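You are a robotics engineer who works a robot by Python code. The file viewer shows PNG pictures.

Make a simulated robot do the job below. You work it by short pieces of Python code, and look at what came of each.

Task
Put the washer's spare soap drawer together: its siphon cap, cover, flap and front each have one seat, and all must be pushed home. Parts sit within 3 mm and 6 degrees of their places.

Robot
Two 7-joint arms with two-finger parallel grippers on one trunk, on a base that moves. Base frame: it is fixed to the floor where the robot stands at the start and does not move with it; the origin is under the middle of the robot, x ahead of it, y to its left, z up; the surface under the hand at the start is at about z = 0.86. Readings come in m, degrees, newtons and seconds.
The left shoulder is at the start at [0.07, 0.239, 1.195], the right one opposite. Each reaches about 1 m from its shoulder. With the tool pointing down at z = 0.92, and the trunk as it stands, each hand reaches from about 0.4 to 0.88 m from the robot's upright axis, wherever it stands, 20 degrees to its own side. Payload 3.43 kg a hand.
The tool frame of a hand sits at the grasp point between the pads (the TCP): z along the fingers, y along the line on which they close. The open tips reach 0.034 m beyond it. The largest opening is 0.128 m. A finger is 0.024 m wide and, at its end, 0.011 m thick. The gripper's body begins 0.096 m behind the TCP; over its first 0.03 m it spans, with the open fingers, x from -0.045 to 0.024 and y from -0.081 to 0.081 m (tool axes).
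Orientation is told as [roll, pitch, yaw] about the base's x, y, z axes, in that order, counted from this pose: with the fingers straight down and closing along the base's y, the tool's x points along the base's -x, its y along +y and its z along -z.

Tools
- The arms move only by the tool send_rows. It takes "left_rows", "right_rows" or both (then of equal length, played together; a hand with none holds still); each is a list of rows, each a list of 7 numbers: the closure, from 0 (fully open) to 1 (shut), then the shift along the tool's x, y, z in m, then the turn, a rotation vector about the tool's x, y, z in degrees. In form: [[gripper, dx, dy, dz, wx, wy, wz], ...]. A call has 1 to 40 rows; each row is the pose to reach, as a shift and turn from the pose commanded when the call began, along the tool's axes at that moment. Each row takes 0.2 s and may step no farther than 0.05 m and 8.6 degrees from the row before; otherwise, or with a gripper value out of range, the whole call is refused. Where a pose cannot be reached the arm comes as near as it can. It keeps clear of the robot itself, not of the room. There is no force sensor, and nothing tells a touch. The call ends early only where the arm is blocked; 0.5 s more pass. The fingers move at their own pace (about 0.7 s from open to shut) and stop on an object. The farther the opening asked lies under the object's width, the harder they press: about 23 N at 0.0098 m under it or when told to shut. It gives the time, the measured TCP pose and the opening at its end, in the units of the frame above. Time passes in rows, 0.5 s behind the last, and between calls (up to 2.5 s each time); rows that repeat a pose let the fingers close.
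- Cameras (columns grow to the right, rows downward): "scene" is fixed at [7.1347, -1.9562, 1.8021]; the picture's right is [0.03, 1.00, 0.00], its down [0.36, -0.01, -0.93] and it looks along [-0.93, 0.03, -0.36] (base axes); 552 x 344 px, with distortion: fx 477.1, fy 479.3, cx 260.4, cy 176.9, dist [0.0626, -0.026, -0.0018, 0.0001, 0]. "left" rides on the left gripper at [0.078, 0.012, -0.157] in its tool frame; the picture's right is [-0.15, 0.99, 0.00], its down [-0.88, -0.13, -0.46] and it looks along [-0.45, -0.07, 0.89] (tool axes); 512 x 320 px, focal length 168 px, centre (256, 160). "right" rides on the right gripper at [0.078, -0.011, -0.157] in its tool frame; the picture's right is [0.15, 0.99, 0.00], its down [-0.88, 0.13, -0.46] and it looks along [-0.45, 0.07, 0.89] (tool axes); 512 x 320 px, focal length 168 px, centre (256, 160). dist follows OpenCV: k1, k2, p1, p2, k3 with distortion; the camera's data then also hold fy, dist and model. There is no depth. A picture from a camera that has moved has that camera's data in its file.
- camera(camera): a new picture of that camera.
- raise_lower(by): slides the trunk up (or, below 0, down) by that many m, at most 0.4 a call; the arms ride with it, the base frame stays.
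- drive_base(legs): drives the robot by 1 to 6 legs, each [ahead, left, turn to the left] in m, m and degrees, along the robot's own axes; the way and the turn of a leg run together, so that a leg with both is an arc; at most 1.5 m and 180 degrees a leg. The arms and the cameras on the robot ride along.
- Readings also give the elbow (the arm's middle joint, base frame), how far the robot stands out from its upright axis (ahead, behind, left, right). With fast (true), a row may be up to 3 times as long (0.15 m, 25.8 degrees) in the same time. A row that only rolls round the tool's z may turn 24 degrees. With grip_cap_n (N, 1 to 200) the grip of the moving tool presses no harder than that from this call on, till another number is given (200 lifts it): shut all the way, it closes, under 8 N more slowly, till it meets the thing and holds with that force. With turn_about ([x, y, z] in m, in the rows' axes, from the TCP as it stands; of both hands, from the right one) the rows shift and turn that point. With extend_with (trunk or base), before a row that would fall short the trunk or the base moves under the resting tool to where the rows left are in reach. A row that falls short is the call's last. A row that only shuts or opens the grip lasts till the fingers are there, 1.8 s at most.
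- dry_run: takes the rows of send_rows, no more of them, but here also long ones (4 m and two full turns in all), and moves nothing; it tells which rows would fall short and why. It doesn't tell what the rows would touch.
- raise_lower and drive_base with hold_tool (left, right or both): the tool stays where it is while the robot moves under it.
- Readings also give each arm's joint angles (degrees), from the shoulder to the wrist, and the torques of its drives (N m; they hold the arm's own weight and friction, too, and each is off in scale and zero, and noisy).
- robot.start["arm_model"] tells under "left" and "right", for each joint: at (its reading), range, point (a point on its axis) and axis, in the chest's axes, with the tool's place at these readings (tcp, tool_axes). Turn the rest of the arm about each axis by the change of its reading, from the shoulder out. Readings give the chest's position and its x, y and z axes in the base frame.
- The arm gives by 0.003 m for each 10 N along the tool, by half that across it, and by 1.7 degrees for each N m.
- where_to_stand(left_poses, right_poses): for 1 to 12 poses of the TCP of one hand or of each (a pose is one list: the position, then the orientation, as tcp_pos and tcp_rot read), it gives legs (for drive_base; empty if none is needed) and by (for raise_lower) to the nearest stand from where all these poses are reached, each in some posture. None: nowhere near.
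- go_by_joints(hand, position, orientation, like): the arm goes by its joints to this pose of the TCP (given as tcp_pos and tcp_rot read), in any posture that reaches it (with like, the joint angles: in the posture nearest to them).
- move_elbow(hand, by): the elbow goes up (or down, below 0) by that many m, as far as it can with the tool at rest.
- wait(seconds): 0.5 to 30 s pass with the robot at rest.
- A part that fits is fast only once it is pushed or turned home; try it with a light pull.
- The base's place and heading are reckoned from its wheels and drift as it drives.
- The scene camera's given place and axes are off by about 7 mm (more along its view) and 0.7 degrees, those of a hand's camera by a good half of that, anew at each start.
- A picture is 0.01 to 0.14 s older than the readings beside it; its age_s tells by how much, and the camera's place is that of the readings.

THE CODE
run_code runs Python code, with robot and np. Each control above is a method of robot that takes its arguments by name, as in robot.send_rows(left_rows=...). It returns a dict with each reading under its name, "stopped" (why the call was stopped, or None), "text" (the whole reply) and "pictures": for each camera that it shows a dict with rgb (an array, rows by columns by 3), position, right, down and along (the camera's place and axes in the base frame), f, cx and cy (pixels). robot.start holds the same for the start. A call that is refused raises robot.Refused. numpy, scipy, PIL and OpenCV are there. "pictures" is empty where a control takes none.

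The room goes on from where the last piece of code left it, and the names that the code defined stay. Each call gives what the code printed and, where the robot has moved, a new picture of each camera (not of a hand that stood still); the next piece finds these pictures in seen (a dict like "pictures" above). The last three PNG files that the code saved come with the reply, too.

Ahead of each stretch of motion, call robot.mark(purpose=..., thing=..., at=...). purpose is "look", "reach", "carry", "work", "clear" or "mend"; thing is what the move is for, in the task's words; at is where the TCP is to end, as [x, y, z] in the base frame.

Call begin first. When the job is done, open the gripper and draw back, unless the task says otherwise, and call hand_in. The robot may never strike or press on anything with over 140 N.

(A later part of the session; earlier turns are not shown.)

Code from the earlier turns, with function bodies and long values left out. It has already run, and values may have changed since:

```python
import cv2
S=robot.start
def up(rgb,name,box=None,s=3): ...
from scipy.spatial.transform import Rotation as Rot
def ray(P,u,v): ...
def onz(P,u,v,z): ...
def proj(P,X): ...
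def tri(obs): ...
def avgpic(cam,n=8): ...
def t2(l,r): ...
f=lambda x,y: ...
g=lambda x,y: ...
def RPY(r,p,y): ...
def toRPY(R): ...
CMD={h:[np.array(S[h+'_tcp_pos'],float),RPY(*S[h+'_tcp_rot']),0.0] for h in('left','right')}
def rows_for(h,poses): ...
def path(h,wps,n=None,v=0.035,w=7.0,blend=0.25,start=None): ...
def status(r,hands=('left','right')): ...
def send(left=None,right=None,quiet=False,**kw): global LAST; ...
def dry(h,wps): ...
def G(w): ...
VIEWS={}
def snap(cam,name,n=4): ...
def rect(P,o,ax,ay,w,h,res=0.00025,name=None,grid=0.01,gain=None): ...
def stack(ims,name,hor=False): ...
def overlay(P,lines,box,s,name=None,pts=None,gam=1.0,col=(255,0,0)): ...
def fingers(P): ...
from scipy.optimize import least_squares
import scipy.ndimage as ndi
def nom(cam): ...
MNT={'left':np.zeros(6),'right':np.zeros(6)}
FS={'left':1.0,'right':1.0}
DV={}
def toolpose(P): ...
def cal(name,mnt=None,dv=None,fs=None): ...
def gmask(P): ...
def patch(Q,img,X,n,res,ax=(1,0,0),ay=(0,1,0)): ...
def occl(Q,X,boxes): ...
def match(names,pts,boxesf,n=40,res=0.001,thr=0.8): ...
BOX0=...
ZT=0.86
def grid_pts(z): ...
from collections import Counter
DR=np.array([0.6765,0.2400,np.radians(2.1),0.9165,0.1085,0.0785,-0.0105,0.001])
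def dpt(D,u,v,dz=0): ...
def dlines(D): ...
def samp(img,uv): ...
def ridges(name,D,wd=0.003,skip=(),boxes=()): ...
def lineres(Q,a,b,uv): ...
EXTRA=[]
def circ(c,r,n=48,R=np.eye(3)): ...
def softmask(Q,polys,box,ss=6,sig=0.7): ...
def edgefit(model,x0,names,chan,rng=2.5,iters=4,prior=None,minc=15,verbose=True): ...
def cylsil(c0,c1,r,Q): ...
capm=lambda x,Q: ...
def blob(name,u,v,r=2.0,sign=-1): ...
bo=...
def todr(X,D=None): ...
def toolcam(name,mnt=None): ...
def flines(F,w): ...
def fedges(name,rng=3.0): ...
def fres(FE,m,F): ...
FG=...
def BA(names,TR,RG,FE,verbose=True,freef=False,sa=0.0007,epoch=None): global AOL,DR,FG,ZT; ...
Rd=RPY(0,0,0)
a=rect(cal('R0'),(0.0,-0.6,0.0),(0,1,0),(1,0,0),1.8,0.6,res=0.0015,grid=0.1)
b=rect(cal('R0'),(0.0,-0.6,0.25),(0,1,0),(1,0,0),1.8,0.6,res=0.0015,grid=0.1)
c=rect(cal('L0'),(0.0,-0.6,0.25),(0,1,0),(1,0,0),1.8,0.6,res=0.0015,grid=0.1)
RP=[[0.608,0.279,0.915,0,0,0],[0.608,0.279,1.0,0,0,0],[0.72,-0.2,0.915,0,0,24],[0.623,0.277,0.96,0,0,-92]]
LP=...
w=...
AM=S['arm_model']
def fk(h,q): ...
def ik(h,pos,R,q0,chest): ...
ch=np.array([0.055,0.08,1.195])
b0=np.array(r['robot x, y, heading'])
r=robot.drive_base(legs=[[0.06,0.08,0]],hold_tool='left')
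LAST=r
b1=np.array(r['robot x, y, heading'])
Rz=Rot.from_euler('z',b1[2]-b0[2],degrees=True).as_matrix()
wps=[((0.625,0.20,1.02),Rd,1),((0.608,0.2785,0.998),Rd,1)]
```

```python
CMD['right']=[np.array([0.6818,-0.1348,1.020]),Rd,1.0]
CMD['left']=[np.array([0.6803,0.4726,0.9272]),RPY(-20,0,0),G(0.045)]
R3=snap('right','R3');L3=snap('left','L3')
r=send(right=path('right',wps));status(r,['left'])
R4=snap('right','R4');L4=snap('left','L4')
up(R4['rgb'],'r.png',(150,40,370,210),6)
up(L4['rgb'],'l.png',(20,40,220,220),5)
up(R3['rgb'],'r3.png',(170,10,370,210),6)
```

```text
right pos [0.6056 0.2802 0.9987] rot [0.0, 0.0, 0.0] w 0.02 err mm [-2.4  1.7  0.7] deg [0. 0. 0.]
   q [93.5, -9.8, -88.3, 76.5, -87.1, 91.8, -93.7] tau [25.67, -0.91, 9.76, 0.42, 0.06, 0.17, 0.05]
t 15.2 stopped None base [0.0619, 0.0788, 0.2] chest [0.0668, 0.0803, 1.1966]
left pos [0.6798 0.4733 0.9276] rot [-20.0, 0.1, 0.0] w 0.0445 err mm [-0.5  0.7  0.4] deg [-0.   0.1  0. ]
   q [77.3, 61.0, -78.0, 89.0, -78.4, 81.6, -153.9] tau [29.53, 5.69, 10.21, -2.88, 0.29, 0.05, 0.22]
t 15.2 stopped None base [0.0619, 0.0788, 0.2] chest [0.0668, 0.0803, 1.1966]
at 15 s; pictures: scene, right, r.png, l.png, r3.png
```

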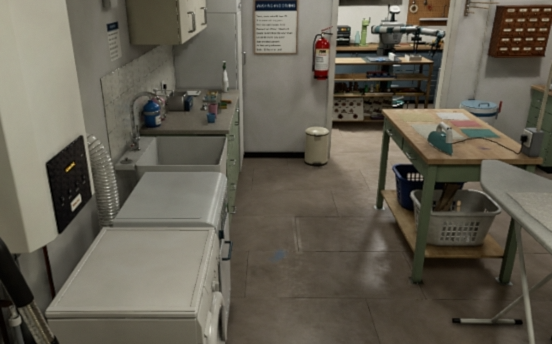

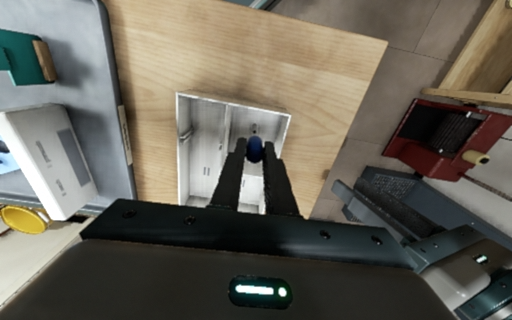

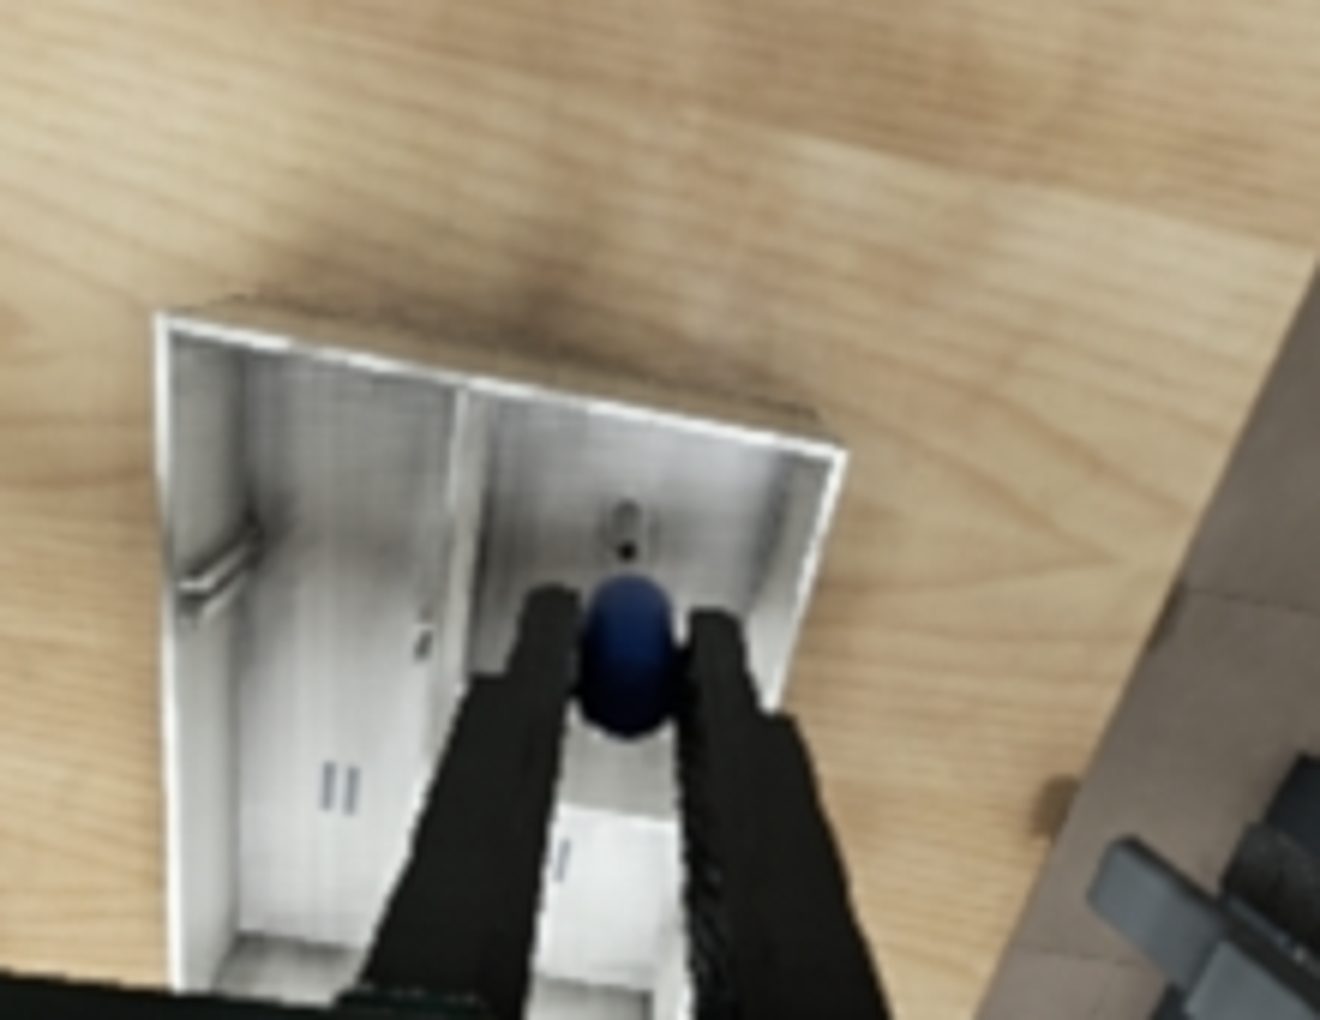

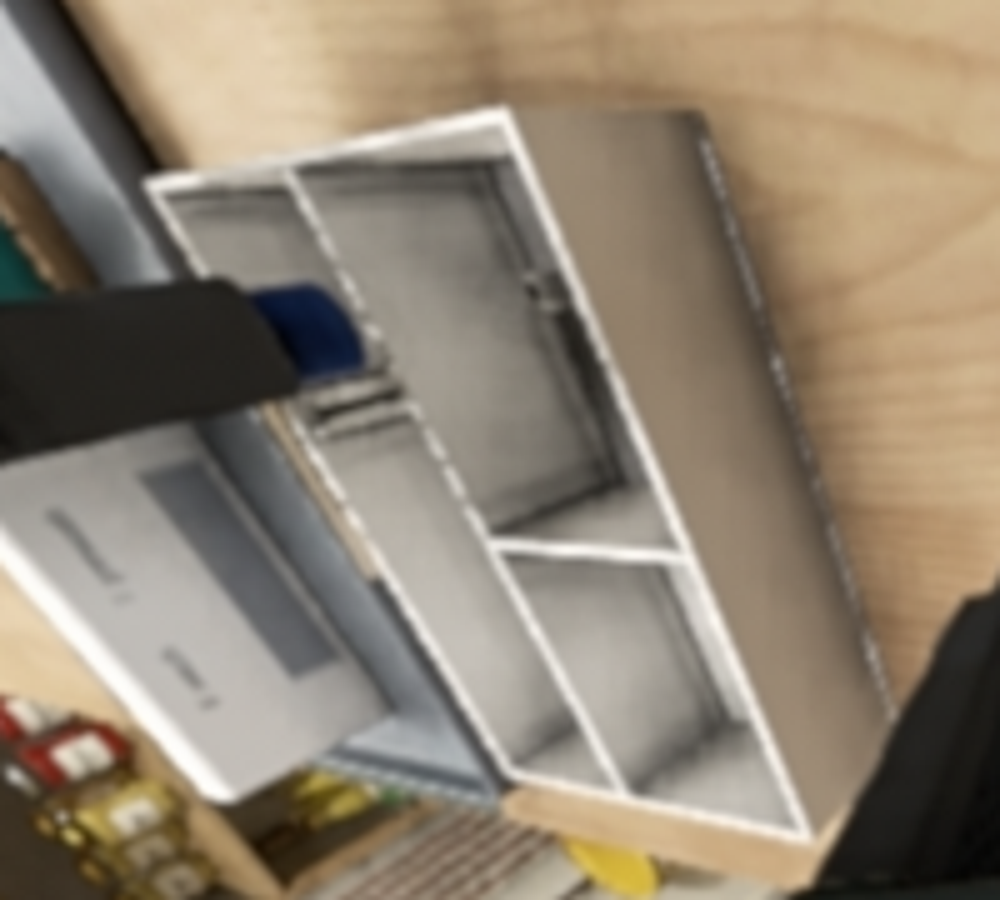

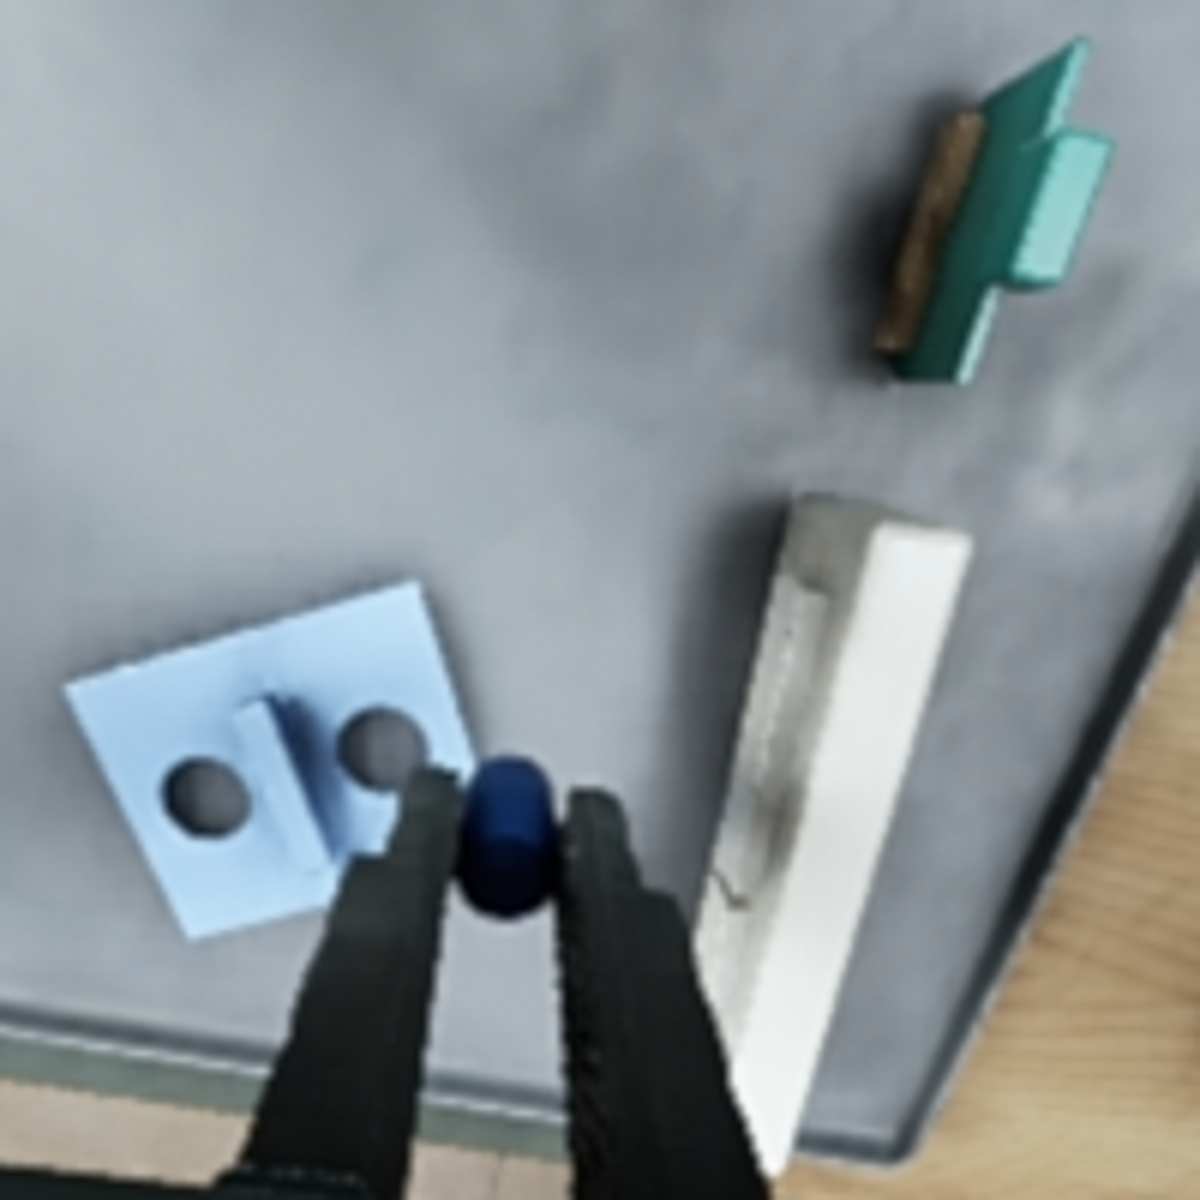

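```python
import inspect,re,time
OLD={'L0','L1','L2','R0','R1','R2'}
def BA(names,TR,RG,FE,verbose=True,freef=False,sa=0.0007,sv=5e-4,nodr=()):
    global DR,ZT,FG,AOL,EPO
    nv=len(names);idx={k:i for i,k in enumerate(names)}
    isl=np.array([VIEWS[k]['cam']=='left' for k in names]);old=np.array([k in OLD for k in names])
    tp=np.array([toolpose(VIEWS[k])[0] for k in names])
    x0=np.r_[MNT['left']*1e3,MNT['right']*1e3,np.concatenate([DV.get(k,np.zeros(6)) for k in names])*1e3,DR*1e3,ZT*1e3,(FS['left']-1)*1e3,(FS['right']-1)*1e3,FG*1e3,np.zeros(9)]
    ob={k:([],[],[]) for k in names}
    for j,(X,obs) in enumerate(TR):
        for k,uv,W in obs:
            if k in ob: ob[k][0].append(j);ob[k][1].append(uv);ob[k][2].append(W)
    ob={k:(np.array(a,int),np.array(b),np.array(c)) for k,(a,b,c) in ob.items() if len(a)}
    rg={}
    for k,ln,uv,sg in RG:
        if k in idx and k not in nodr: rg.setdefault((k,ln),[]).append((*uv,sg))
    rg={k:np.array(v) for k,v in rg.items()}
    X0=np.array([t[0] for t in TR]); ismat=(X0[:,1]<0.02)&(X0[:,1]>-0.42)
    o=12+6*nv
    def unpack(x):
        x=x*1e-3;m={'left':x[:6],'right':x[6:12]};dv=x[12:12+6*nv].reshape(nv,6)
        fs={'left':1+x[o+9],'right':1+x[o+10]}
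        return m,dv,x[o:o+8],x[o+8],fs,x[o+11:o+14],x[o+14:o+20],x[o+20:o+23],{k:cal(k,m[VIEWS[k]['cam']],dv[idx[k]],fs[VIEWS[k]['cam']]) for k in names}
    def res(x,parts=False):
        m,dv,D,zt,fs,F,ao,ep,Q=unpack(x)
        X=X0.copy();X[:,2]=zt+ismat*0.001
        for it in range(3):
            H=np.zeros((len(X),2,2))+1e-3*np.eye(2);g=np.zeros((len(X),2));r1=[]
            for k,(j,uv,W) in ob.items():
                p=proj(Q[k],X[j]);e=np.einsum('nij,nj->ni',W,uv-p);r1.append(e.ravel())
                if it<2:
                    J=np.stack([proj(Q[k],X[j]+[1e-4,0,0])-p,proj(Q[k],X[j]+[0,1e-4,0])-p],2)/1e-4;J=W@J
                    np.add.at(H,j,J.transpose(0,2,1)@J);np.add.at(g,j,np.einsum('nji,nj->ni',J,e))
            if it<2: X[:,:2]+=np.linalg.solve(H,g[...,None])[...,0]
        r1=np.concatenate(r1)
        Ls=dlines(D)
        r2={k:lineres(Q[k[0]],*Ls[k[1]],v[:,:2]) for k,v in rg.items()}
        r2v=np.concatenate([r2[k]/rg[k][:,2]*min(1,np.sqrt(4/len(rg[k]))) for k in rg])
        r3=[np.zeros(0)]
        for e in EXTRA:
            e=[q for q in e if q[0] in idx]
            if len(e)<2: continue
            A=np.zeros((3,3));b=np.zeros(3)
            for k,u,v,sg in e:
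                oo,d=ray(Q[k],u,v);M=(np.eye(3)-np.outer(d,d))/(sg*max(0.1,oo[2]-0.88))**2;A+=M;b+=M@oo
            Y=np.linalg.solve(A,b)
            r3+= [(proj(Q[k],Y)-[u,v])/sg for k,u,v,sg in e]
        r3=np.concatenate(r3)
        r4=np.concatenate(list(fres(FE,m,F).values()))/0.45
        E=np.zeros((nv,6));E[:,0]=ep[0]-ep[2]*tp[:,1];E[:,1]=ep[1]+ep[2]*tp[:,0];E[:,5]=ep[2]
        dd=dv-isl[:,None]*ao-old[:,None]*E
        pri=np.r_[[q for c in m for q in np.r_[m[c][:3]/0.003,m[c][3:]/0.006]],(dd/np.array([sv]*3+[8e-4]*3)).ravel(),[(fs[c]-1)/(0.01 if freef else 0.0005) for c in fs],(F-[0.0115,0.033,0.0008])/[0.001,0.0015,0.0008],ao/np.array([sa]*3+[sa*1.5]*3),ep/0.004]
        if parts: return r1,r2,r3,r4
        def rob(r): return np.sign(r)*np.sqrt(2*4*(np.sqrt(1+r*r/4)-1))
        return np.r_[rob(r1),rob(r2v),rob(r3),rob(r4),pri]
    so=least_squares(res,x0,x_scale=1.0,method='trf',max_nfev=10,ftol=1e-3)
    m,dv,DR,ZT,fs,FG,AOL,EPO,Q=unpack(so.x);MNT.update(m);FS.update(fs)
    for k in names: DV[k]=dv[idx[k]]
    sd=np.sqrt(np.diag(np.linalg.pinv(so.jac.T@so.jac)))
    r1,r2,r3,r4=res(so.x,True)
    if verbose:
        for i,c in enumerate(m): print(c,'dt mm',(m[c][:3]*1e3).round(2),'+-',sd[6*i:6*i+3].round(2),'rot deg',np.degrees(m[c][3:]).round(2),'+-',np.degrees(sd[6*i+3:6*i+6]*1e-3).round(2),'f',round(fs[c],4))
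        for k in names: print(' ',k,(DV[k][:3]*1e3).round(2),np.degrees(DV[k][3:]).round(2),'np',len(ob[k][0]) if k in ob else 0,' '.join('%s:%d/%.2f'%(a[1],len(v),v.mean()) for a,v in r2.items() if a[0]==k))
        print('DR',(DR*1e3).round(2),'yaw',np.degrees(DR[2]).round(2),'ZT',round(ZT,4),'sd',sd[o:o+9].round(2),'\nFG',(FG*1e3).round(2),'AOL',(AOL*1e3).round(2),'EPO',(EPO*1e3).round(2));print('rms patch',r1.std().round(2),'extra',r3.std().round(2) if len(r3) else None,'fing',r4.std().round(2),'cost',round(so.cost,1))
t0=time.time()
NAMES=['L0','L1','L2','L3','L4','R0','R1','R2','R3','R4']
bo['R4']=blob('R4',150+627/6,40+550/6,1);print(bo['R4'])
EXTRA[0]=[(k,*v,0.25) for k,v in bo.items()]
FE=sum([fedges(k) for k in['L0','L1','L3','R0','R1']],[])
for it in range(2):
    RG=sum([ridges(k,DR,boxes=[((0.59,0.255,0.94),(0.625,0.305,1.1))] if k=='L4' else ()) for k in NAMES],[])
    TR=match(NAMES,grid_pts(ZT),lambda k:BOX0)
    BA(NAMES,TR,RG,FE,verbose=it==1)
TUBE,e=tri([(cal(k),*v) for k,v in bo.items()]);print(TUBE,e,todr(TUBE)*1e3,time.time()-t0)
```

```text
[254.5        131.91666667]
left dt mm [-0.33  1.75  3.11] +- [0.31 0.25 1.05] rot deg [ 0.   -0.01  0.13] +- [0.06 0.07 0.07] f 1.0
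right dt mm [ 3.6   1.66 -0.03] +- [0.31 0.17 1.07] rot deg [ 0.15 -0.08  0.08] +- [0.04 0.04 0.05] f 1.0
  L0 [0.05 0.93 0.86] [ 0.01  0.01 -0.01] np 40 near:12/-0.04 far:9/-0.00 ym:12/0.06 yp:3/-0.22 div:12/-0.12 cross:6/-0.02
  L1 [-0.03  0.81 -0.  ] [-0.06  0.01 -0.03] np 15 near:12/0.01 far:12/0.04 ym:9/0.07 yp:4/0.65 div:17/-0.00 cross:1/0.19
  L2 [ 0.31 -0.07  0.07] [-0.03 -0.06 -0.02] np 23 near:12/0.14 far:12/-0.10 ym:17/-0.00 yp:17/-0.04 div:17/-0.01 cross:6/-0.01
  L3 [-0.18  0.95  1.13] [-0.    0.01  0.03] np 24 near:12/0.11 far:12/-0.01 ym:17/0.03 yp:17/-0.08 div:17/-0.00 cross:6/-0.02
  L4 [0.15 0.56 0.51] [0.04 0.01 0.03] np 19 near:7/0.01 far:12/-0.01 ym:12/0.10 yp:17/0.08 div:13/-0.03 cross:6/-0.02
  R0 [-0.61  0.11 -0.28] [ 0.01  0.01 -0.07] np 41 near:12/-0.09 ym:8/-0.02 yp:15/-0.03 div:11/0.05 cross:6/-0.07
  R1 [-1.02 -0.15 -0.01] [-0.04  0.01 -0.02] np 66 far:5/0.03 ym:15/-0.08 div:6/0.14
  R2 [-0.69  0.92  0.23] [ 0.03  0.02 -0.07] np 38 
  R3 [ 0.07 -0.45 -0.22] [-0.04 -0.03 -0.01] np 50 near:3/-0.00 far:12/0.00 ym:17/-0.09 yp:8/-0.01 div:15/-0.02 cross:6/-0.01
  R4 [ 0.2  -0.05  0.04] [ 0.02 -0.01  0.01] np 36 near:12/0.00 ym:13/0.02 yp:3/-0.10 div:2/-0.04
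DR [675.47 241.93 -41.75 914.79 108.53  78.65 -10.55   1.54] yaw -2.39 ZT 0.8602 sd [0.46 0.37 1.14 1.06 0.12 0.1  0.1  0.11 1.05] 
FG [11.41 33.03  1.28] AOL [ 0.11  0.51  0.47 -0.14 -0.05  0.53] EPO [-0.47  0.78 -0.98]
rms patch 0.87 extra 0.51 fing 0.47 cost 262.5
[0.60702915 0.27931339 0.89663134] [array([-0.22,  0.03]), array([ 0.22, -0.15]), array([-0.08,  0.03]), array([0.19, 0.03])] [-69.93726268  34.49689143 -18.15983786] 42.63956952095032
at 15 s; pictures: none, as the robot has not moved
```

```python
for k in('R2','R3','R4','L4'): VIEWS[k]['usemask']=False
Q4=cal('R4')
def capheld(x,Q):
    T=Q if Q['cam']=='right' else Q4
    c0=T['tcp']+T['R']@np.array([x[0],x[1],x[2]]);c1=T['tcp']+T['R']@np.array([x[3],x[1],x[2]-x[5]])
    X,Tn=cylsil(c0,c1,x[4],Q)
    if Q['cam']=='right': keep=list(range(17,27))+list(range(31,39))
    else: keep=[0,1,8,9]+list(range(16,28))
    return X[keep],Tn[keep]
xh=edgefit(capheld,[0,0,0.052,0,0.0097,0.039],['R3','R4','L4'],lambda im,k:im[...,0]*.6+im[...,1]*.4,minc=8,prior=lambda x:np.r_[(x[4]-0.0097)/0.0004,(x[5]-0.039)/0.001,(x[3]-x[0])/0.001])
print(xh*1e3)
cb=Q4['tcp']+Q4['R']@xh[:3];print('cap bottom',cb,'to tube',(TUBE-cb)*1e3,'tcp',Q4['tcp'],CMD['right'][0])
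ims=[]
for k in['R4','L4']:
    Q=cal(k);u,v=proj(Q,(cb+TUBE)/2).astype(int)
    ims.append(overlay(Q,[circ(cb,xh[4]),circ(Q4['tcp']+Q4['R']@[xh[3],xh[1],xh[2]-xh[5]],xh[4]),circ(TUBE,0.005),circ(TUBE-[0,0,0.033],0.005),[cb,cb-[0,0,0.06]]],(u-35,v-35,u+35,v+35),10,gam=0.8))
stack(ims,'a.png',True)
```

```text
[('R3', 18, -0.02, 0.11), ('R4', 17, 0.03, 0.18), ('L4', 13, 0.01, 0.09)]
[-0.33620994  0.01293487 52.64689247 -0.79436384  9.59574138 38.64817621]
cap bottom [0.60637414 0.27992954 0.94558915] to tube [  0.65501291  -0.61615207 -48.9578025 ] tcp [0.60608339 0.27992713 0.99823631] [0.608  0.2785 0.998 ]
at 15 s; pictures: a.png
```

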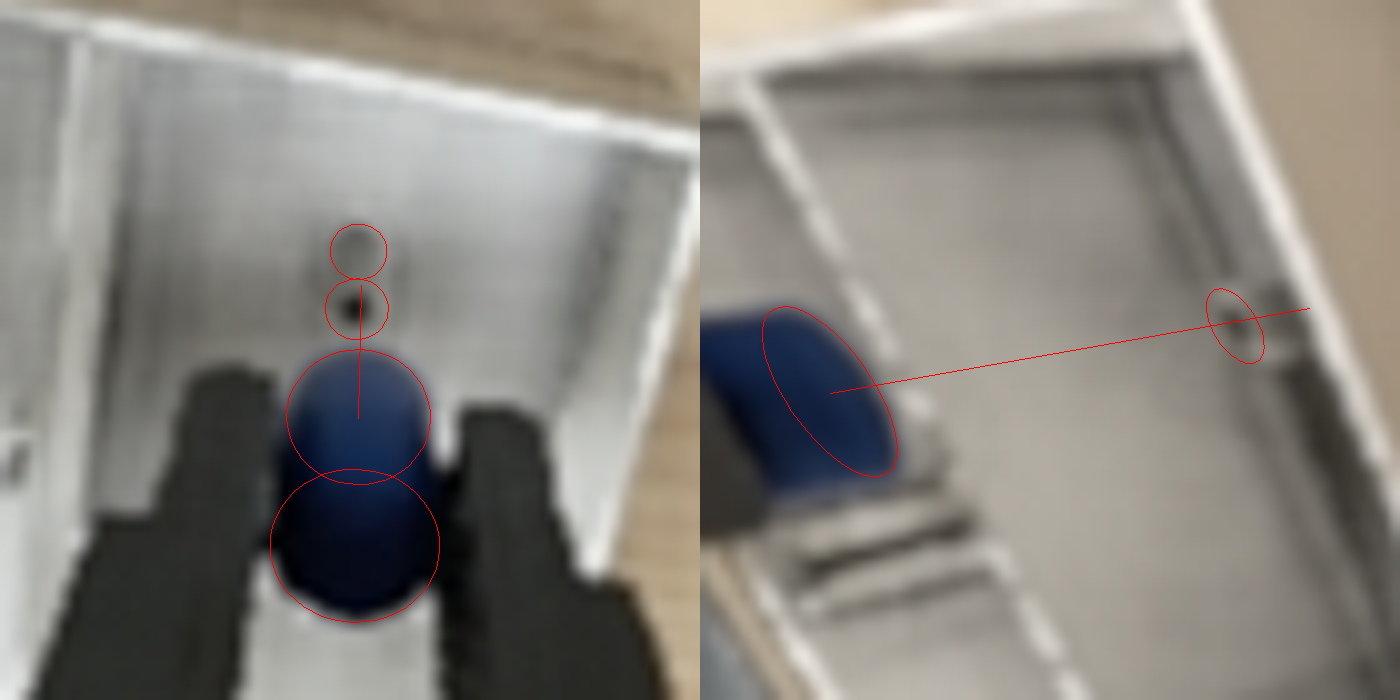

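```python
robot.mark(purpose='carry',thing='siphon cap',at=[0.607,0.2793,0.952])
r=send(right=path('right',[((0.6086,0.2780,0.952),Rd,1)],n=4))
R5=snap('right','R5');L5=snap('left','L5')
def locate(k,boxes=(),dr=True,refs=None,verbose=True,skip=()):
    """pose of one view from the drawer's rim lines, with the reading as prior"""
    P=VIEWS[k];toolpose(P);pri=AOL.copy() if P['cam']=='left' else np.zeros(6);DV[k]=pri.copy()
    for it in range(2):
        rg=ridges(k,DR,boxes=boxes,skip=skip);Ls=dlines(DR);cnt=Counter(a[1] for a in rg)
        def res(x):
            Q=cal(k,dv=x*1e-3)
            return np.r_[[lineres(Q,*Ls[ln],uv)/sg*min(1,np.sqrt(4/cnt[ln])) for _,ln,uv,sg in rg],(x-pri*1e3)/np.array([.6]*3+[.6]*3)]
        so=least_squares(res,DV[k]*1e3,loss='soft_l1');DV[k]=so.x*1e-3
    Q=cal(k)
    if verbose: print(k,'dv',so.x.round(2),dict(cnt),'tcp',Q['tcp'].round(4),toRPY(Q['R']).round(2))
    return Q
Q5=locate('R5');QL=locate('L5',boxes=[((0.59,0.255,0.9),(0.625,0.305,1.1))])
cb=Q5['tcp']+Q5['R']@xh[:3];print('to tube',(TUBE-cb)*1e3)
ims=[]
for k in['R5','L5']:
    Q=cal(k);u,v=proj(Q,(cb+TUBE)/2).astype(int)
    ims.append(overlay(Q,[circ(cb,xh[4]),circ(TUBE,0.005),[cb,cb-[0,0,0.03]]],(u-30,v-30,u+30,v+30),10,gam=0.8))
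stack(ims,'a.png',True)
```

```text
right pos [0.6065 0.279  0.9513] rot [0.0, 0.0, 0.0] w 0.02 err mm [-2.1  1.  -0.7] deg [0. 0. 0.]
   q [90.0, -9.7, -91.1, 76.6, -90.0, 88.8, -93.7] tau [25.59, -1.15, 9.24, 0.67, 0.07, 0.17, -0.01]
t 16.5 stopped None base [0.0619, 0.0788, 0.2] chest [0.0667, 0.0803, 1.1967]
R5 dv [-0.29  0.74  0.28  0.02  0.05 -0.  ] {'near': 12, 'ym': 9, 'yp': 3, 'div': 1} tcp [0.6073 0.2794 0.9517] [ 0.02 -0.02  0.01]
L5 dv [ 0.16  0.48  0.2  -0.06 -0.07  0.36] {'near': 7, 'far': 12, 'ym': 12, 'yp': 17, 'div': 13, 'cross': 6} tcp [0.6802 0.4733 0.9274] [-20.09   0.14   0.14]
to tube [-0.57876823 -0.09869917 -2.43004119]
at 17 s; pictures: scene, right, a.png
```

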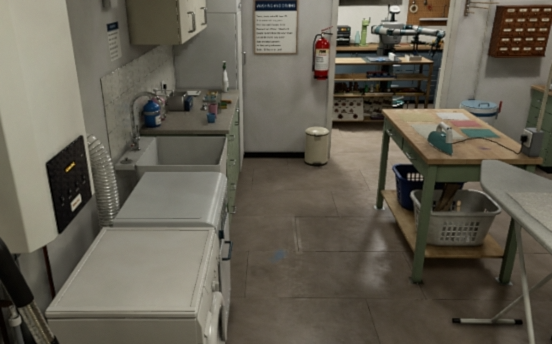

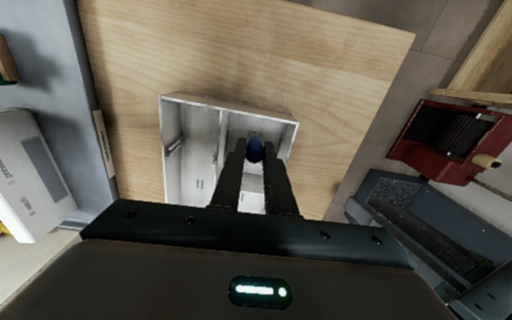

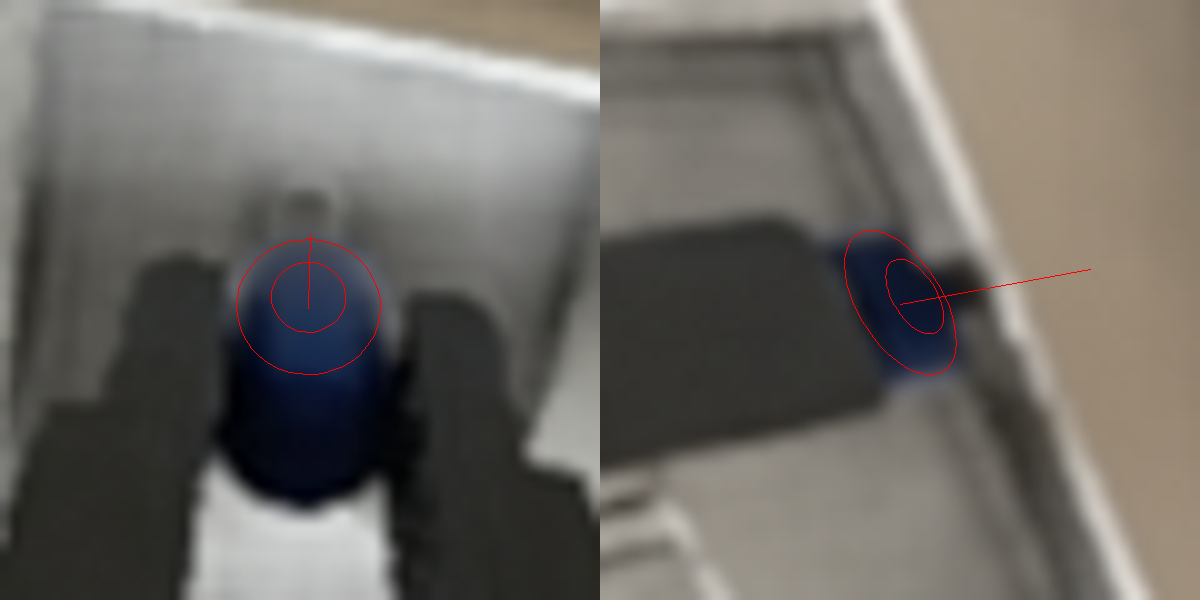

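```python
robot.mark(purpose='work',thing='siphon cap',at=[0.607,0.2793,0.916])
r=send(right=path('right',[((0.6084,0.2780,0.923),Rd,1)],n=5))
R6=snap('right','R6',2)
print(toolpose(R6)[0])
up(R6['rgb'],'a.png',(205,95,305,185),8)
```

```text
right pos [0.6078 0.2787 0.9226] rot [0.0, 0.0, 0.0] w 0.02 err mm [-0.6  0.7 -0.4] deg [0. 0. 0.]
   q [87.8, -9.9, -92.9, 76.1, -91.8, 86.9, -94.0] tau [25.54, -1.99, 9.17, 0.97, 0.07, 0.18, 0.01]
t 17.9 stopped None base [0.0619, 0.0788, 0.2] chest [0.0668, 0.0804, 1.1966]
[0.60794609 0.27913704 0.92336879]
at 18 s; pictures: scene, right, a.png
```

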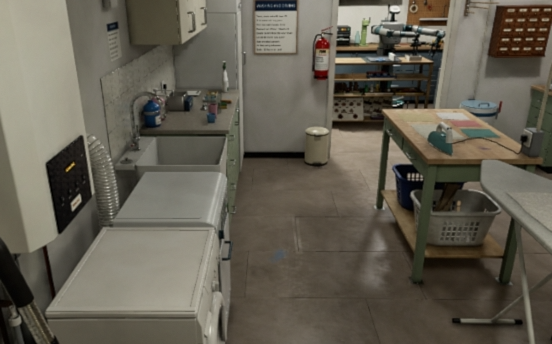

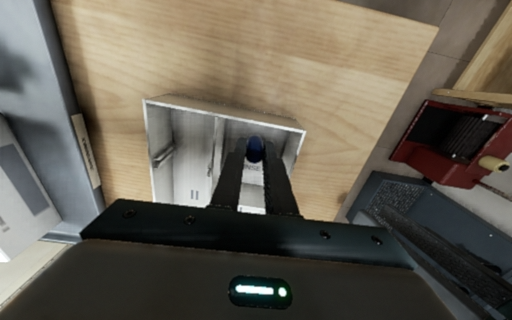

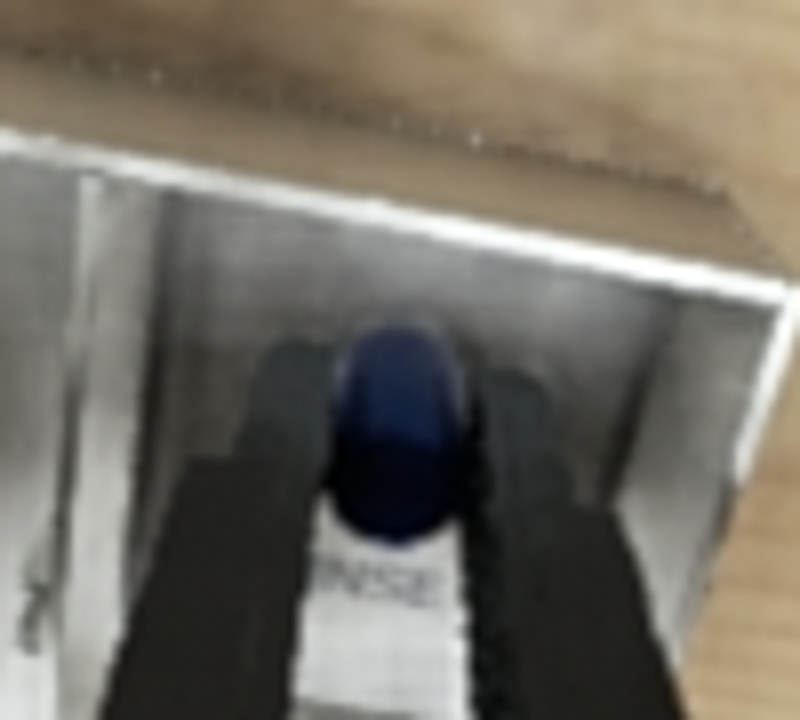

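```python
r=send(right=path('right',[((0.6080,0.2782,0.909),Rd,1)],n=4))
R7=snap('right','R7',2);L7=snap('left','L7',2)
print(toolpose(R7)[0])
a=overlay(cal('R6'),[],(225,115,285,175),10,gam=0.6);b=overlay(cal('R7'),[],(225,115,285,175),10,gam=0.6)
stack([a,b],'a.png',True)
```

```text
right pos [0.6061 0.2787 0.9171] rot [-0.1, -0.1, 0.0] w 0.02 err mm [-1.9  0.5  8.1] deg [-0.1 -0.1 -0. ]
   q [87.2, -10.0, -93.4, 75.9, -92.3, 86.4, -93.9] tau [18.71, -3.26, 4.91, 1.65, 0.57, -0.04, 0.0]
t 18.9 stopped None base [0.0619, 0.0788, 0.2] chest [0.0642, 0.0798, 1.198]
[0.60697417 0.27844848 0.91664666]
at 19 s; pictures: scene, right, a.png
```

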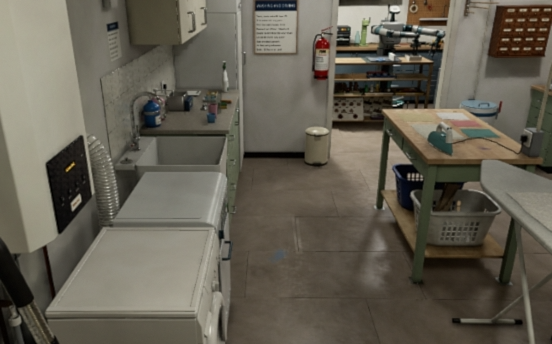

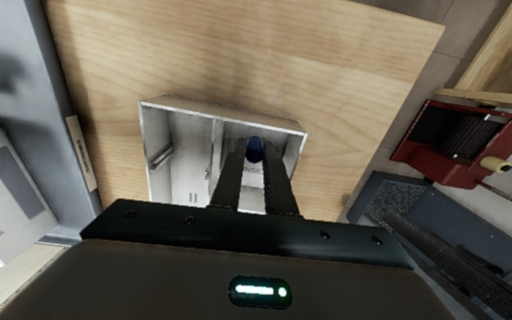

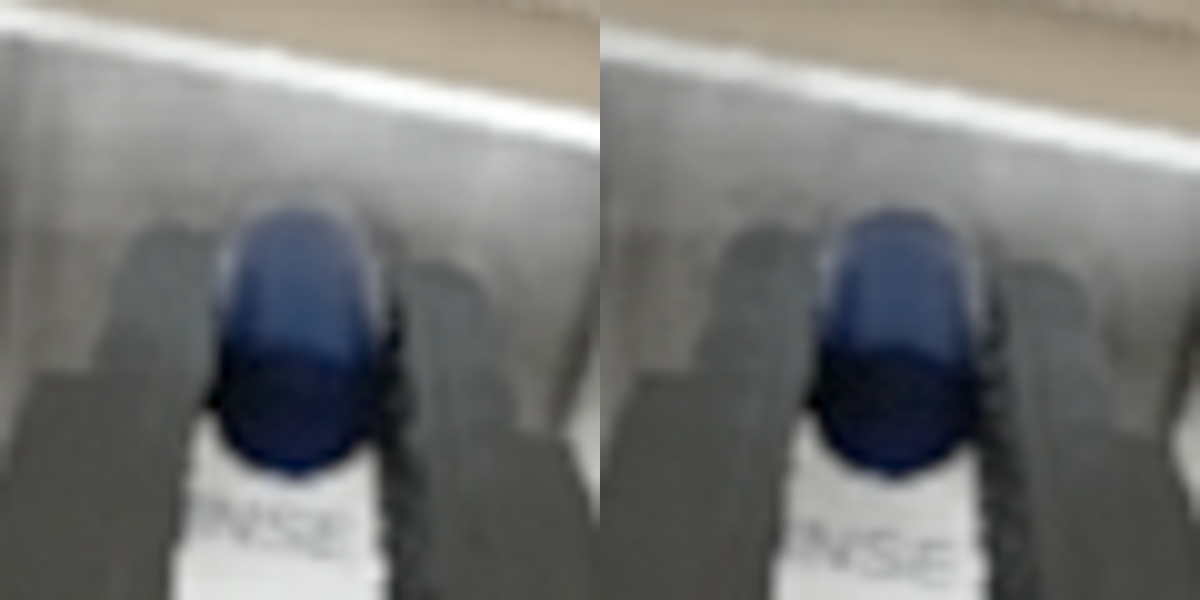

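```python
r=send(right=path('right',[((0.6080,0.2782,0.904),Rd,1)],n=2))
R8=snap('right','R8',2)
print(toolpose(R8)[0])
for k in('R6','R7','R8'): locate(k)
a=overlay(cal('R7'),[],(225,115,285,175),10,gam=0.6);b=overlay(cal('R8'),[],(225,115,285,175),10,gam=0.6)
stack([a,b],'a.png',True)
```

```text
right pos [0.6061 0.2787 0.917 ] rot [0.0, -0.1, 0.0] w 0.0199 err mm [-1.9  0.5 13. ] deg [ 0.  -0.1  0. ]
   q [87.1, -10.1, -93.4, 75.6, -92.3, 86.4, -94.2] tau [14.16, -3.05, 1.35, 0.84, 0.01, -0.5, 0.0]
t 19.5 stopped None base [0.0619, 0.0787, 0.2] chest [0.0631, 0.0793, 1.1983]
[0.60697899 0.27847999 0.91655849]
R6 dv [-1.03 -0.31 -1.05 -0.05  0.14  0.87] {'near': 12, 'ym': 6, 'yp': 2} tcp [0.6069 0.2788 0.9223] [-0.02  0.04  0.02]
R7 dv [-0.71  0.73 -1.01 -0.03  0.13  0.78] {'near': 12, 'ym': 5, 'yp': 1} tcp [0.6063 0.2792 0.9156] [-0.12 -0.13  0.01]
R8 dv [-0.7   0.78 -1.04 -0.03  0.11  0.68] {'near': 12, 'ym': 4, 'yp': 1} tcp [0.6063 0.2793 0.9155] [-0.02 -0.14  0.  ]
at 20 s; pictures: scene, a.png
```

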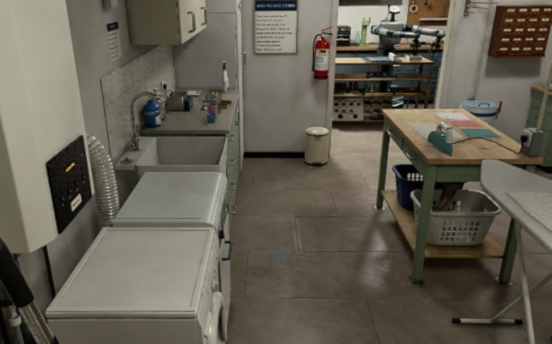

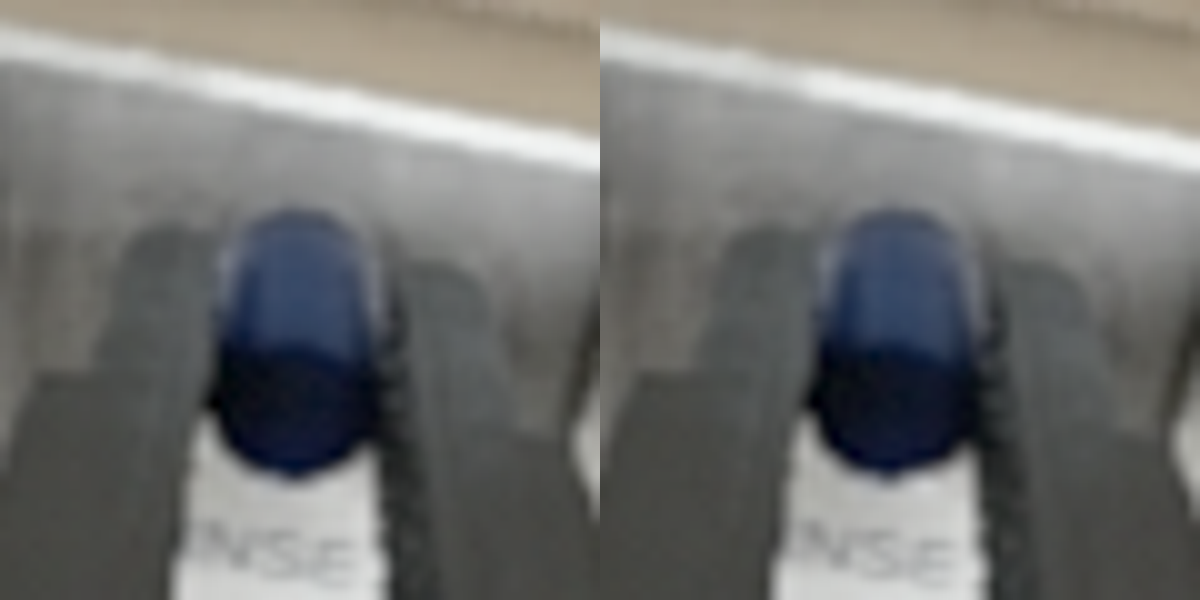

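```python
r=send(right=path('right',[((0.6080,0.2782,0.9200),Rd,1)],n=3));status(r,['left'])
R9=snap('right','R9',3);L9=snap('left','L9',3)
print(toolpose(R9)[0])
def shift(a,b,box):
    A=np.log(VIEWS[a]['rgbf'].mean(2)+10).astype(np.float32);B=np.log(VIEWS[b]['rgbf'].mean(2)+10).astype(np.float32)
    hp=lambda g:g-ndi.gaussian_filter(g,4)
    T=hp(A)[box[1]:box[3],box[0]:box[2]].copy();W=np.array([[1,0,box[0]],[0,1,box[1]]],np.float32)
    cc,W=cv2.findTransformECC(T,hp(B),W,cv2.MOTION_TRANSLATION,(3,60,1e-5),None,3)
    return round(cc,2),(W[:,2]-box[:2]).round(2)
for nm,box in[('near corner',(110,55,135,75)),('far corner',(168,195,192,213)),('wood',(190,20,235,100))]:
    print('L',nm,shift('L7','L9',box),shift('L4','L7',box))
for nm,box in[('corner -y',(130,92,155,115)),('corner +y',(295,122,315,145)),('wood',(330,40,400,110))]:
    print('R',nm,shift('R8','R9',box))
```

```text
right pos [0.6074 0.2799 0.9192] rot [0.1, 0.2, 0.0] w 0.0201 err mm [-0.6  1.7 -0.8] deg [ 0.1  0.2 -0. ]
   q [87.5, -9.8, -92.9, 75.9, -91.7, 86.7, -94.1] tau [27.93, -1.79, 10.19, 1.24, -0.1, 0.32, 0.05]
t 20.7 stopped None base [0.0619, 0.0788, 0.2] chest [0.0666, 0.0802, 1.1976]
left pos [0.6808 0.4737 0.9287] rot [-20.0, 0.1, 0.1] w 0.0445 err mm [0.5 1.1 1.5] deg [-0.   0.1  0.1]
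   q [77.3, 61.1, -78.0, 89.0, -78.4, 81.6, -153.9] tau [28.52, 5.53, 9.75, -2.97, 0.17, 0.02, 0.2]
t 20.7 stopped None base [0.0619, 0.0788, 0.2] chest [0.0666, 0.0802, 1.1976]
[0.60749406 0.28018634 0.91944151]
L near corner (0.98, array([-4.1 , -0.38])) (0.95, array([1.81, 1.22]))
L far corner (0.99, array([-0.19,  0.19])) (0.98, array([-0.01, -0.16]))
L wood (0.99, array([-0.59, -0.4 ])) (0.98, array([0.05, 0.51]))
R corner -y (0.98, array([-0.12,  0.13]))
R corner +y (0.99, array([0.2, 0.3]))
R wood (0.91, array([-3.51,  0.21]))
at 21 s; pictures: scene, right
```

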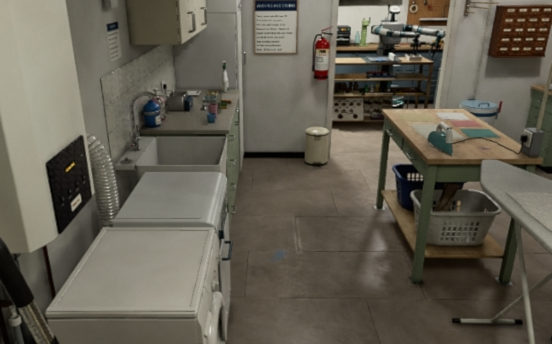

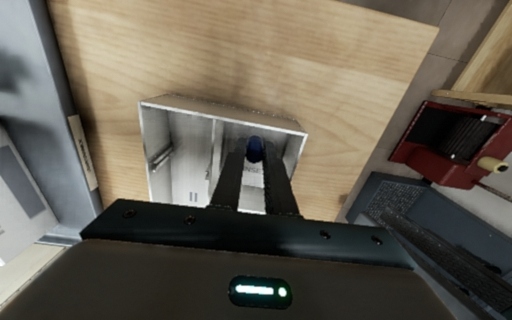

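```python
def frame(x,y,z,yaw):
    c,s=np.cos(yaw),np.sin(yaw);return lambda p:np.array([x,y,z])+np.array(p,float)@np.array([[c,s,0],[-s,c,0],[0,0,1]])
def seg(a,b,n,m=0.1):
    a=np.array(a,float);b=np.array(b,float);t=(b-a)/np.linalg.norm(b-a)
    return [a+(b-a)*s for s in np.linspace(m,1-m,n)],[t]*n
def coverm(x,Q):
    F=frame(*x[:4]);a,b=x[4],x[5];X=[];T=[]   # a along the fin, b along the holes
    cs=[F([a,b,0]),F([-a,b,0]),F([-a,-b,0]),F([a,-b,0])]
    for i in range(4):
        p,t=seg(cs[i],cs[(i+1)%4],10);X+=p;T+=t
    for c in(x[6:8],x[8:10]):
        for an in np.linspace(0,2*np.pi,12,endpoint=False):
            X.append(F([c[0]+x[10]*np.cos(an),c[1]+x[10]*np.sin(an),0]));T.append(F([-np.sin(an),np.cos(an),0])-F([0,0,0]))
    return np.array(X),np.array(T)
VIEWS['R3']['usemask']=True
xcov=edgefit(coverm,[0.722,-0.197,0.876,np.radians(24.3),0.0455,0.056,0,0.029,0,-0.029,0.013],['R0','R1','R3'],lambda im,k:im[...,2],minc=12,rng=2)
print((xcov*1e3).round(1),np.degrees(xcov[3]))
F=frame(*xcov[:4]);a,b=xcov[4:6]
ims=[]
for k in['L0','R0','R1','R3']:
    Q=cal(k)
    ims.append(rect(Q,F([-0.06,-0.07,0]),F([0,1,0])-F([0,0,0]),F([1,0,0])-F([0,0,0]),0.14,0.12,res=0.00025,grid=None))
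stack(ims[:2],'a.png',True);stack(ims[2:],'b.png',True)
ims=[]
for k,box in[('L0',(42,130,104,184)),('R1',(220,148,290,210)),('R3',(177,102,255,170))]:
    ims.append(overlay(cal(k),[F([[a,b,0],[-a,b,0],[-a,-b,0],[a,-b,0],[a,b,0]])],box,7,gam=1.3))
stack(ims,'c.png',True)
```

```text
[('R0', 64, 0.03, 0.14), ('R1', 49, -0.01, 0.1), ('R3', 53, -0.0, 0.09)]
[ 720.1 -198.3  875.1  423.2   46.3   56.8   -0.2   30.    -0.3  -29.6   14. ] 24.24563314538364
at 21 s; pictures: a.png, b.png, c.png
```

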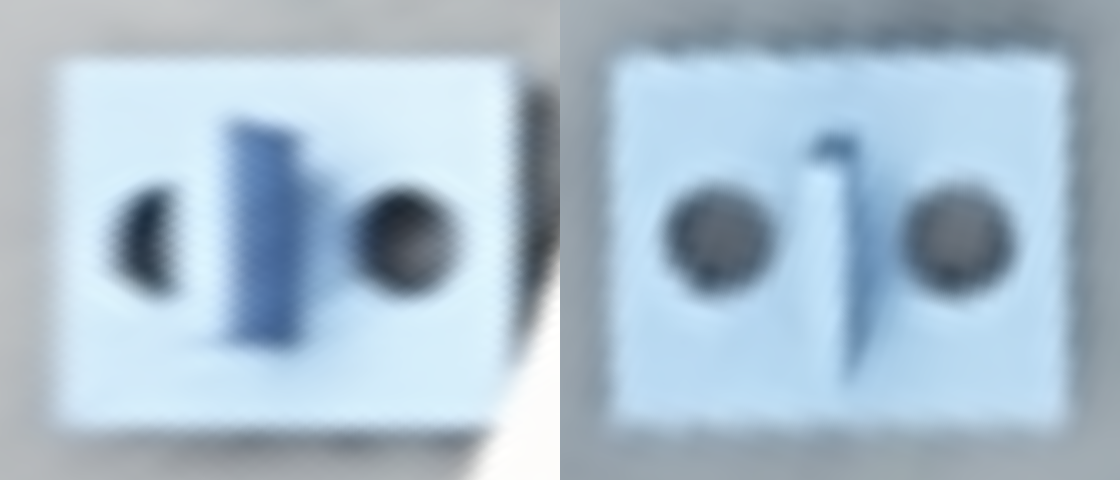

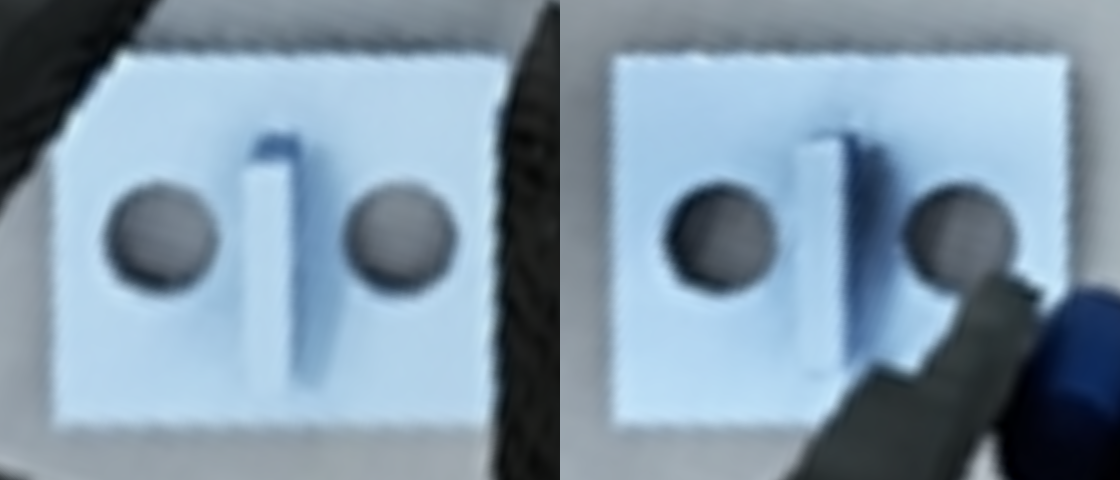

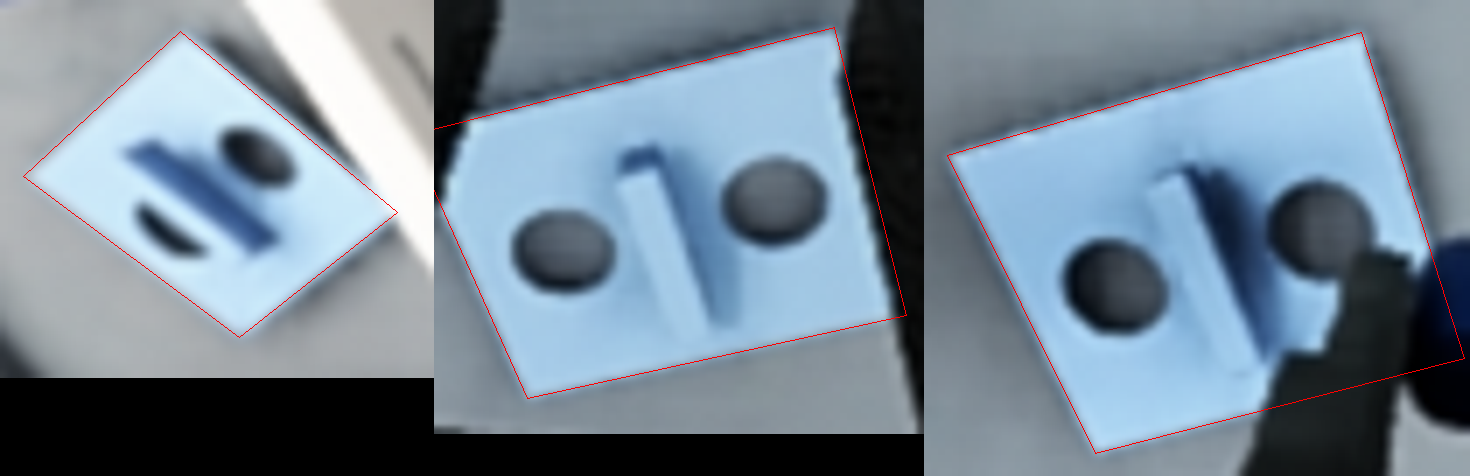

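```python
robot.mark(purpose='clear',thing='siphon cap',at=[0.608,0.2782,0.98])
p=np.array([0.6080,0.2782,0.9160])
r=send(right=[(p,Rd,1),(p,Rd,1),(p,Rd,G(0.032)),(p,Rd,G(0.032))]+path('right',[((0.608,0.2782,0.975),Rd,G(0.032))],n=3,start=[p,Rd,G(0.032)]))
R10=snap('right','R10',3);L10=snap('left','L10',3)
Rc=RPY(0,0,24.25)
robot.mark(purpose='reach',thing='cover',at=[0.7201,-0.1983,0.9105])
wps=[((0.62,0.23,1.0),RPY(0,0,2),G(0.032)),((0.70,-0.13,1.0),RPY(0,0,21),G(0.032)),((0.7205,-0.1988,0.975),Rc,G(0.032)),((0.7205,-0.1988,0.935),Rc,G(0.032))]
r=send(right=path('right',wps))
R11=snap('right','R11');L11=snap('left','L11')
up(R11['rgb'],'r.png',(170,70,410,220),6)
up(L11['rgb'],'l.png',(30,40,230,220),5)
up(R10['rgb'],'r10.png',(150,60,330,210),6)
```

```text
right pos [0.6067 0.2773 0.9757] rot [0.0, -0.4, 0.0] w 0.032 err mm [-1.3 -0.9  0.7] deg [ 0.  -0.4  0. ]
   q [91.9, -9.5, -89.9, 77.0, -88.6, 90.1, -93.4] tau [26.26, -0.72, 9.61, 0.48, 0.18, 0.34, 0.0]
t 22.8 stopped None base [0.0619, 0.0788, 0.2] chest [0.0663, 0.0801, 1.1976]
right pos [ 0.7204 -0.199   0.9342] rot [-0.1, -0.1, 24.2] w 0.032 err mm [-0.1 -0.2 -0.8] deg [-0.05 -0.13 -0.05]
   q [86.8, 42.8, -89.0, 91.1, -92.6, 88.6, -155.7] tau [25.08, -1.22, 9.89, 0.99, 0.01, 0.2, 0.06]
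t 27.2 stopped None base [0.0619, 0.0788, 0.2] chest [0.0655, 0.0788, 1.1987]
at 27 s; pictures: scene, right, r.png, l.png, r10.png
```

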